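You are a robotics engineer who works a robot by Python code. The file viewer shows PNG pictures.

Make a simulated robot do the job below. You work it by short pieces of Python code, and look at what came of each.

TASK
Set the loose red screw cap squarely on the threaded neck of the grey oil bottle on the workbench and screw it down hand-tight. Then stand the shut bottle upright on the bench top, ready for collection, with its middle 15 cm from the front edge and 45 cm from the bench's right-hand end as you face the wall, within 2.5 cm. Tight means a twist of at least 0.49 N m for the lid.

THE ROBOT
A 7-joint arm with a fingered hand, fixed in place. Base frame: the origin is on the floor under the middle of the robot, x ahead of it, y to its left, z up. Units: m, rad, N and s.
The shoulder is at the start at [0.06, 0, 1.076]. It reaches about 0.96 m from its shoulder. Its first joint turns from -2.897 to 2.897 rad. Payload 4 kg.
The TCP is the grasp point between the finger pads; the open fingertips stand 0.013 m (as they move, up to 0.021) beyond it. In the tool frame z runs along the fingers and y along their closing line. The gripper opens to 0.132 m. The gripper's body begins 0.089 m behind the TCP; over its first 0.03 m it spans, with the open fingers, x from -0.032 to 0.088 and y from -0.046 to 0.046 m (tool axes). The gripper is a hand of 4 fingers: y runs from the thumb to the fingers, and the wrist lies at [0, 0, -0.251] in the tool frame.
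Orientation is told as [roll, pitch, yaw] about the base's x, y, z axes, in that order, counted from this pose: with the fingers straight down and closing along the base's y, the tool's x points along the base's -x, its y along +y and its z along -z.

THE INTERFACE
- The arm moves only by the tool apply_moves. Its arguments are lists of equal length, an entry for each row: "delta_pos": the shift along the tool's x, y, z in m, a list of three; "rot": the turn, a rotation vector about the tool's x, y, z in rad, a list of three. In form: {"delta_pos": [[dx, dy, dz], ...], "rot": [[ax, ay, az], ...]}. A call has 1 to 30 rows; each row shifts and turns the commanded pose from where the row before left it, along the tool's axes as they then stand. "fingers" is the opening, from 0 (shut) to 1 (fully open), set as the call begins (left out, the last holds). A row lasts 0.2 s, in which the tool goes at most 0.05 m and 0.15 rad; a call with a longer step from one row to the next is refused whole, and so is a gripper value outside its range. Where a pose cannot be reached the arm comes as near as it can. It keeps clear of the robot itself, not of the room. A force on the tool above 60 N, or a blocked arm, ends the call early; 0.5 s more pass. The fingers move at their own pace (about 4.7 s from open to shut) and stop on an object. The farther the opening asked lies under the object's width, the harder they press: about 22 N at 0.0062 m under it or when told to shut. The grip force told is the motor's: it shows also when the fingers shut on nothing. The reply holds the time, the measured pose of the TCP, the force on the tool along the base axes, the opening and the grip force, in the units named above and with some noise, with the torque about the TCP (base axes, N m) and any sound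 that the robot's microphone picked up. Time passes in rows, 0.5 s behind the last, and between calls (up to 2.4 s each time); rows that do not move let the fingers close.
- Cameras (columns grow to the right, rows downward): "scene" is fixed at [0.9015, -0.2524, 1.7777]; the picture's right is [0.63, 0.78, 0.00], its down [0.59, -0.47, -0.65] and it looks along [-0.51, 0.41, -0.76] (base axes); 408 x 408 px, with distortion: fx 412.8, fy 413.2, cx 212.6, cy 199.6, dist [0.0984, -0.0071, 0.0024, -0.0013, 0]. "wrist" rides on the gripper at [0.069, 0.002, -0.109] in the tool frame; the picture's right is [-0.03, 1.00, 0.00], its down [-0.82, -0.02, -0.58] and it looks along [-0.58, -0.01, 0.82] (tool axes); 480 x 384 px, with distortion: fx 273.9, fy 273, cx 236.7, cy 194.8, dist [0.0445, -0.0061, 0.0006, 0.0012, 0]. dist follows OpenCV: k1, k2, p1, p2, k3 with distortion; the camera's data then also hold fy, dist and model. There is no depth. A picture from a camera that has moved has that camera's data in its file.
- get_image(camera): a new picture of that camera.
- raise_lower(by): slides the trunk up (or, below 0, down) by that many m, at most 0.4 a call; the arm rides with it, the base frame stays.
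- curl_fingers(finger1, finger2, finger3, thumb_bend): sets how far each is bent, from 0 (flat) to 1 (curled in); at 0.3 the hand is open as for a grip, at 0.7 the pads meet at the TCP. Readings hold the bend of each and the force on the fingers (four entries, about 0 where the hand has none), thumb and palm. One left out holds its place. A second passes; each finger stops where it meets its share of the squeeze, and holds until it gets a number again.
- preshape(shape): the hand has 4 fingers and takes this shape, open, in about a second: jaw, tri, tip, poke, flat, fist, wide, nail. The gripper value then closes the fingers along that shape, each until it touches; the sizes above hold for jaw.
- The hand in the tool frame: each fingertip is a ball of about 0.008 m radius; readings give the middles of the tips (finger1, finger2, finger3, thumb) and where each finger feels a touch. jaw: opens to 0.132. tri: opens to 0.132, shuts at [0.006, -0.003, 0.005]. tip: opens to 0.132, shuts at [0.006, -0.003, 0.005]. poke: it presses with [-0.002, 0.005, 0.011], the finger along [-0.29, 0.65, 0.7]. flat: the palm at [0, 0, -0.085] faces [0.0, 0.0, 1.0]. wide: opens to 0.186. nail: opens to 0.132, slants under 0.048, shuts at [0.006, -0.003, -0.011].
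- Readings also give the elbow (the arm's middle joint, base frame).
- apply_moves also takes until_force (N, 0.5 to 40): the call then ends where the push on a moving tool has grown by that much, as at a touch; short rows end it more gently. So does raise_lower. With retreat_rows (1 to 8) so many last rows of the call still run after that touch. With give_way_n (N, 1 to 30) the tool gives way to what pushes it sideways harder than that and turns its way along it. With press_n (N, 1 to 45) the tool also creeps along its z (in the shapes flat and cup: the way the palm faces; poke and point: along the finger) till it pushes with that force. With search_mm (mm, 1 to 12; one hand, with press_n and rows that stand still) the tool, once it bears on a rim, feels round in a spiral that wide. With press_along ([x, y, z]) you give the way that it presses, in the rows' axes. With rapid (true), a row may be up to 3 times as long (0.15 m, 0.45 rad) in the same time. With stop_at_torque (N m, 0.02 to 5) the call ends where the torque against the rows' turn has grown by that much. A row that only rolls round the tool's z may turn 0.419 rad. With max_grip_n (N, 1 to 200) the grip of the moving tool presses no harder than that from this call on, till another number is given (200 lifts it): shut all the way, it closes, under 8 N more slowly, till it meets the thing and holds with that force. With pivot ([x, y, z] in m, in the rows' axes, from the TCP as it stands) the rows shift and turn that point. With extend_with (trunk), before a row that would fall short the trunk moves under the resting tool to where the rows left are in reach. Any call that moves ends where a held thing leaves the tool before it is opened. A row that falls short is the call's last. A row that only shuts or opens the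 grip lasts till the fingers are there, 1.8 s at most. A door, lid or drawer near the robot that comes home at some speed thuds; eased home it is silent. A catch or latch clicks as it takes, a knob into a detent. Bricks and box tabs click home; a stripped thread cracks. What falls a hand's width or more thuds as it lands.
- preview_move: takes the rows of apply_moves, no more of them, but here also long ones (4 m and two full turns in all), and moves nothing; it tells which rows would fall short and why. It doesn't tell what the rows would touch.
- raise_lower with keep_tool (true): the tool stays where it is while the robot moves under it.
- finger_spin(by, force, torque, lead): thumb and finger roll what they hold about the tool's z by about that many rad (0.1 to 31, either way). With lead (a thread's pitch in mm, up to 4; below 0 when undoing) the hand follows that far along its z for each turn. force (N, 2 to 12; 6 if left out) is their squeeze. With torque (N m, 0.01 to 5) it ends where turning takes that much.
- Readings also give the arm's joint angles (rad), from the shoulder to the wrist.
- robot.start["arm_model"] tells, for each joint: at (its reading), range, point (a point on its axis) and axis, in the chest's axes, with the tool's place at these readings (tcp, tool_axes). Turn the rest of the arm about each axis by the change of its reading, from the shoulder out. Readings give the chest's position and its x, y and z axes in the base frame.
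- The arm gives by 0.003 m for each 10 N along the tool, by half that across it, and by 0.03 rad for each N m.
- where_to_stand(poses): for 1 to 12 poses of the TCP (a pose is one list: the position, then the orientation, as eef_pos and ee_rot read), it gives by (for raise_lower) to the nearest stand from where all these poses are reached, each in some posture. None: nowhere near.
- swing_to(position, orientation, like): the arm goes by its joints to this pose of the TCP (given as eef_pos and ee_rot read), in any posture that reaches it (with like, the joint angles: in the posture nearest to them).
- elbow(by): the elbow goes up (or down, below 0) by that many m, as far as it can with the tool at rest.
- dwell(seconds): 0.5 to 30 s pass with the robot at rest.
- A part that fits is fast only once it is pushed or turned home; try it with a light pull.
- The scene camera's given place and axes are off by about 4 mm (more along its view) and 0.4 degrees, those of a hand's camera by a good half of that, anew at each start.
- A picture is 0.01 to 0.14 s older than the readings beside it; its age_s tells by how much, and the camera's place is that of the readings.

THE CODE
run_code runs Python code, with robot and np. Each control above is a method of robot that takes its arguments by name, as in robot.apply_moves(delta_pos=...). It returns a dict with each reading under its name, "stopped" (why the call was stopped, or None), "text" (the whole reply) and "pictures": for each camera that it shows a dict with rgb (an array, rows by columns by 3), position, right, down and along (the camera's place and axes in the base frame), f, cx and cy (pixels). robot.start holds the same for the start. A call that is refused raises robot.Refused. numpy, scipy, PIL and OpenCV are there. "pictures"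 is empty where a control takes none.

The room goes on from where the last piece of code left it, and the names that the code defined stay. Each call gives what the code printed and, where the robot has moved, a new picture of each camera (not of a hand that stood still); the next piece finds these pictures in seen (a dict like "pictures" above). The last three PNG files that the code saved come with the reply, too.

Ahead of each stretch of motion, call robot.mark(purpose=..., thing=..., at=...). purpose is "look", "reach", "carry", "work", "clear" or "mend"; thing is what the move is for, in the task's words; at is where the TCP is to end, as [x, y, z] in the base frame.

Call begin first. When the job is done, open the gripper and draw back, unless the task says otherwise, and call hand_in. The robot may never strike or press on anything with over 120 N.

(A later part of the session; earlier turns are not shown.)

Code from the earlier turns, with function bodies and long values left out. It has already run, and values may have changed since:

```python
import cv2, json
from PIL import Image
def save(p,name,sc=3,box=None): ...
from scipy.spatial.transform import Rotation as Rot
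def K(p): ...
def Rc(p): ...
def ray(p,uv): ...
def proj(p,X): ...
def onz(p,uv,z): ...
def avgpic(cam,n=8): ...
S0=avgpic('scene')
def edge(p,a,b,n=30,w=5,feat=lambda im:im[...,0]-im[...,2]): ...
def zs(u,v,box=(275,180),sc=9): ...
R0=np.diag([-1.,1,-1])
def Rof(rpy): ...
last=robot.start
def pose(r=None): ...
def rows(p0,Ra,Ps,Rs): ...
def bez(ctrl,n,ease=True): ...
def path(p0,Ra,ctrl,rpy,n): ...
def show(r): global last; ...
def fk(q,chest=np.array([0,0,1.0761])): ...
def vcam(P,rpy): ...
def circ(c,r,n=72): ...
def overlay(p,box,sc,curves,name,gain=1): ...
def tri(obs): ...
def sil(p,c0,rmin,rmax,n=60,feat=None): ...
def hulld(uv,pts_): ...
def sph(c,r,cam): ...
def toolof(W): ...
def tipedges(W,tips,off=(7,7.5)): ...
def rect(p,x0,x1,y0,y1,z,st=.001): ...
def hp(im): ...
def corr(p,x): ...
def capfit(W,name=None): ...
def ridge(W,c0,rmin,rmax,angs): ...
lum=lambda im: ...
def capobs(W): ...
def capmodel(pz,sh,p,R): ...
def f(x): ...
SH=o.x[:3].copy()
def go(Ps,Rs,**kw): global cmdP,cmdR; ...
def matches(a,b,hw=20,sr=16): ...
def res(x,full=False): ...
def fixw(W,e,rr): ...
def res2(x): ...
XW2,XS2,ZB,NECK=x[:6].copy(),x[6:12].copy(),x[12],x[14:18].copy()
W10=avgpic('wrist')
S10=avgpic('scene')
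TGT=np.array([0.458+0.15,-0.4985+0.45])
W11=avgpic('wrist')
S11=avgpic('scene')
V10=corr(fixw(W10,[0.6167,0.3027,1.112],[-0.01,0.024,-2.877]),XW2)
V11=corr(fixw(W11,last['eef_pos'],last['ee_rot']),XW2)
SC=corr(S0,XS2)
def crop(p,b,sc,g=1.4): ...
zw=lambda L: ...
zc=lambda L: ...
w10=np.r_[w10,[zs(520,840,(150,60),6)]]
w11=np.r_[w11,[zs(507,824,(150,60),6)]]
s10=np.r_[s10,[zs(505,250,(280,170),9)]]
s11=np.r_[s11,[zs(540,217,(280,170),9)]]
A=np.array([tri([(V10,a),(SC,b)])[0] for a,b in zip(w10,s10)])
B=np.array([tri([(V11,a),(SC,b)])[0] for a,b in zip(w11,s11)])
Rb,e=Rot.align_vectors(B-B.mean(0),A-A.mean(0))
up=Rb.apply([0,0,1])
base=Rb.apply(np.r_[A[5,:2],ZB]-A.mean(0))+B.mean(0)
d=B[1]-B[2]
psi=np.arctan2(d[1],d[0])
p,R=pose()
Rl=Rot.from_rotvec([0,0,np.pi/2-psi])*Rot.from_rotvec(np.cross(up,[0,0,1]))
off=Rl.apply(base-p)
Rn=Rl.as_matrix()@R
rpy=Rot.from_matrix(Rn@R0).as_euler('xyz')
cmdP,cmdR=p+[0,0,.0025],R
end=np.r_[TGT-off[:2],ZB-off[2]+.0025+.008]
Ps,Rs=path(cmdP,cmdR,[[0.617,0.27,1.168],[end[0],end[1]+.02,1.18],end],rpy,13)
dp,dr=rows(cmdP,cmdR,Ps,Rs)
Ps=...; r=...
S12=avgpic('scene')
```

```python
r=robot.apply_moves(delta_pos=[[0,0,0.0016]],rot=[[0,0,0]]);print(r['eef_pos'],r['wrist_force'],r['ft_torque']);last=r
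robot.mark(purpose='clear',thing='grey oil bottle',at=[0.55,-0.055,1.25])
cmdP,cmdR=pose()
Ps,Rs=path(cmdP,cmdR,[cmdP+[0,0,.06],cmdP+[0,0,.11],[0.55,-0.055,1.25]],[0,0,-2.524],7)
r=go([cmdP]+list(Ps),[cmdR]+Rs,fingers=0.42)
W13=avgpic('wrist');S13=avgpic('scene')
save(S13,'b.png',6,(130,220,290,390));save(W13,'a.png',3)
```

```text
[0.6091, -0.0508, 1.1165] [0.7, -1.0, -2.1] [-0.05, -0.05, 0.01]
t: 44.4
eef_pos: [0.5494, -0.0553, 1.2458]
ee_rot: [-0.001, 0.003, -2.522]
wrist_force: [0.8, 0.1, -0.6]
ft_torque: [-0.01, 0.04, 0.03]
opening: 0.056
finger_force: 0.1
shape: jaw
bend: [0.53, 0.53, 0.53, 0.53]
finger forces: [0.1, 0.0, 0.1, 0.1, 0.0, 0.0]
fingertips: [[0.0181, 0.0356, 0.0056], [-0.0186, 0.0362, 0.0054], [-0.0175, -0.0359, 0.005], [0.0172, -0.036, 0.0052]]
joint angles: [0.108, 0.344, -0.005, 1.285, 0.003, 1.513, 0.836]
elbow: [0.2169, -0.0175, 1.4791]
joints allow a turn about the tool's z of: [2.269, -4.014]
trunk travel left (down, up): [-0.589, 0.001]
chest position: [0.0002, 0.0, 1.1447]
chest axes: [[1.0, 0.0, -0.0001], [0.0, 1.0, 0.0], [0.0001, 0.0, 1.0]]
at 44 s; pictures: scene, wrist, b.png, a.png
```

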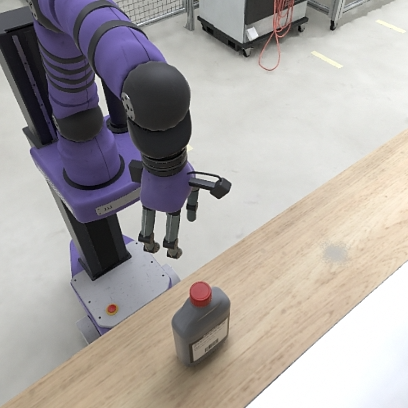

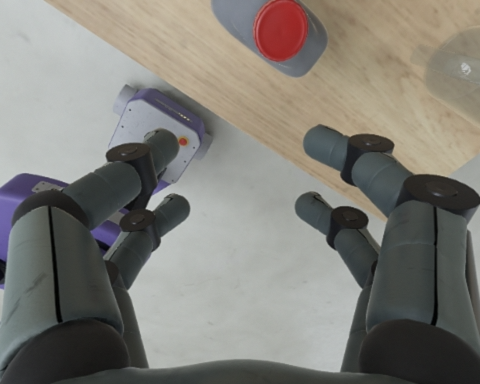

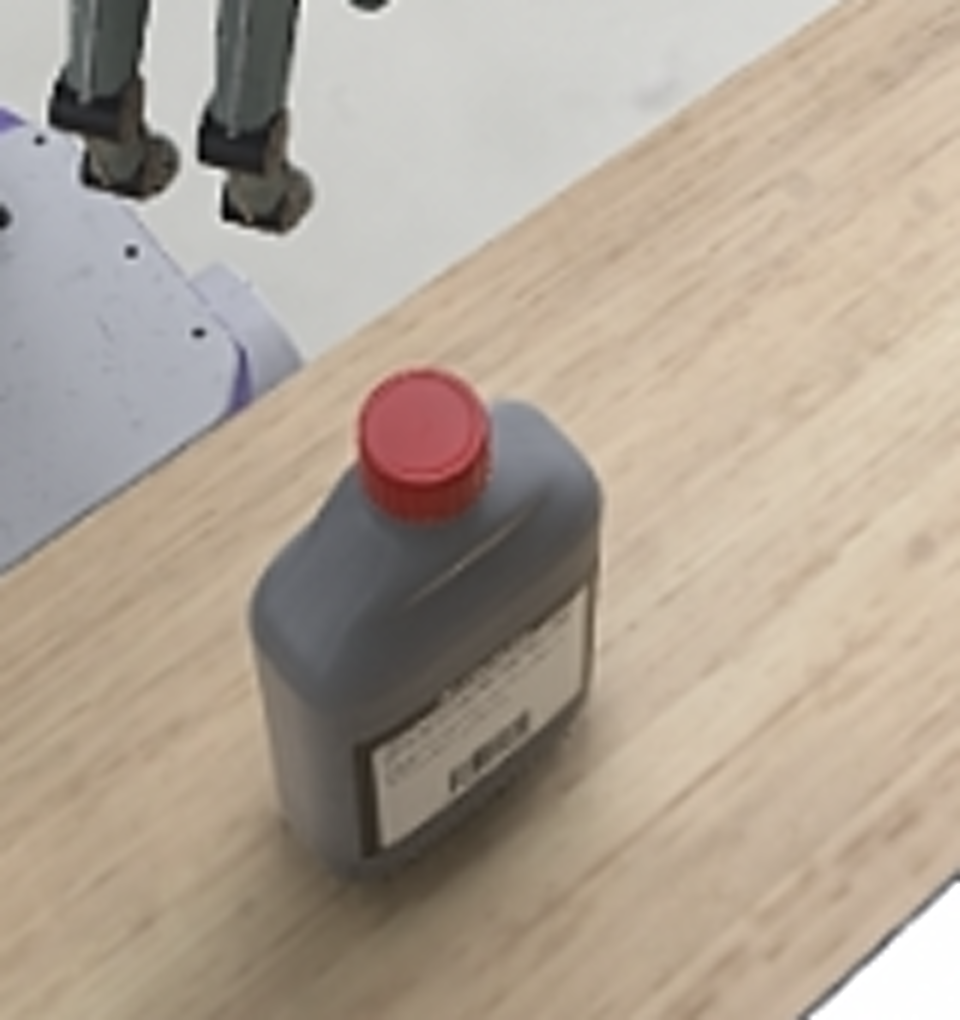

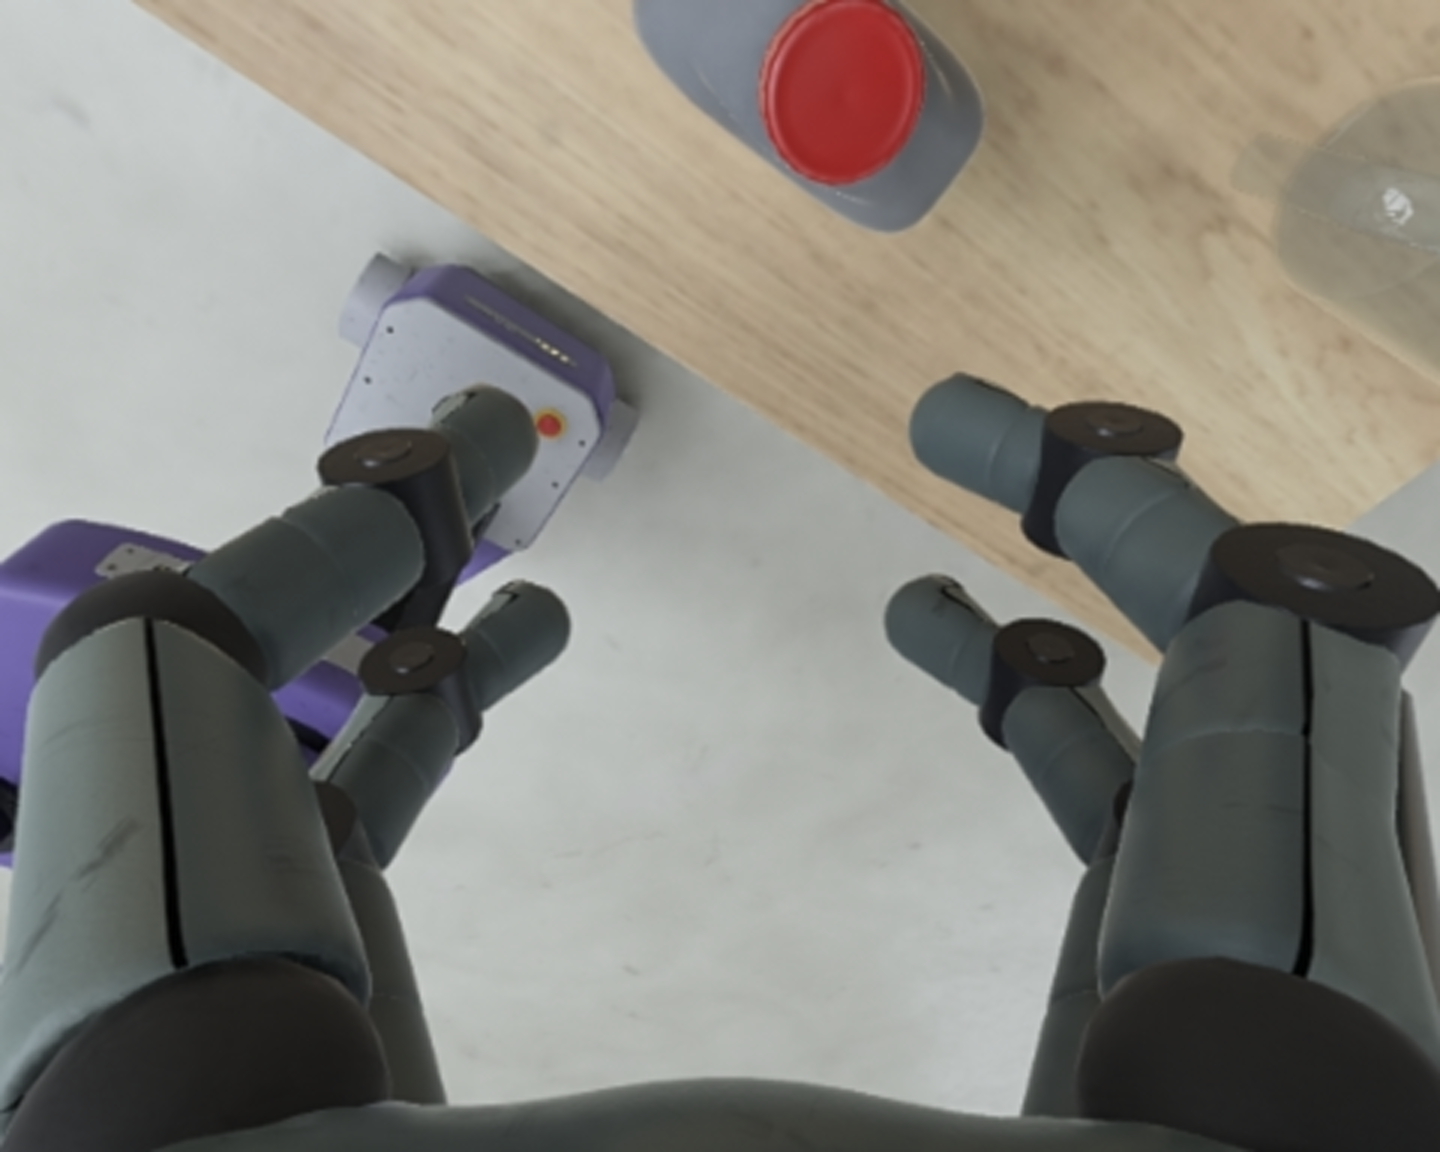

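```python
V13=corr(fixw(W13,last['eef_pos'],last['ee_rot']),XW2)
X,e=tri([(V13,zs(841,92,(0,0),3)),(SC,zs(424,427,(130,220),6))]);print(X,e)
fe=onz(V13,[zs(135,0,(0,0),3),zs(600,313,(0,0),3),zs(1150,664,(0,0),3)],ZB);re=onz(V13,[zs(1350,525,(0,0),3),zs(1438,463,(0,0),3)],ZB)
print(fe,re);print('from front',X[0]-fe[:,0].mean(),'from right end',X[1]-re[:,1].mean())
SS=dict(SC);SS['rgb']=S13['rgb'];m=capmodel([0]*5,SH,X,R0)
overlay(SS,(165,270,240,375),10,[m[0],m[4]],'a.png')
```

```text
[ 0.6089 -0.0494  1.1226] [array([0.0332, 0.4367]), array([0.1516, 0.0248])]
[[ 0.4587  0.1979  0.8988]
 [ 0.4563 -0.0391  0.8988]
 [ 0.4583 -0.4913  0.8988]] [[ 0.6033 -0.4978  0.8988]
 [ 0.6562 -0.4993  0.8988]]
from front 0.15115393740629957 from right end 0.4491286018663214
at 44 s; pictures: a.png
```

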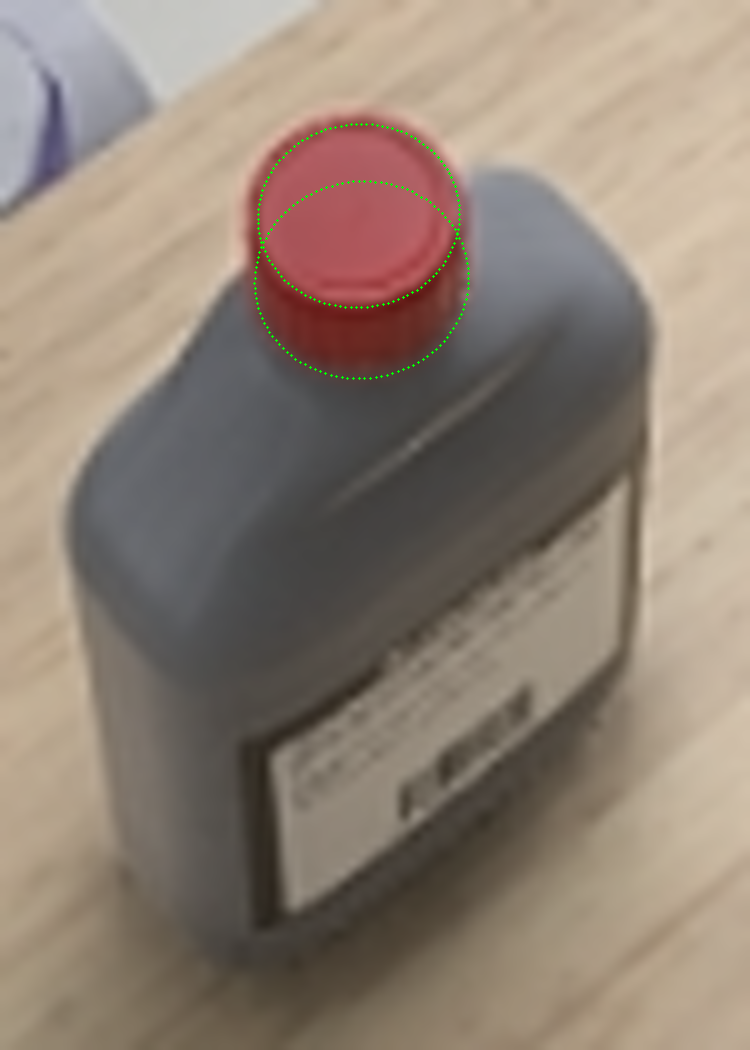

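Request:
hand_in()

```text
Handed in.
```

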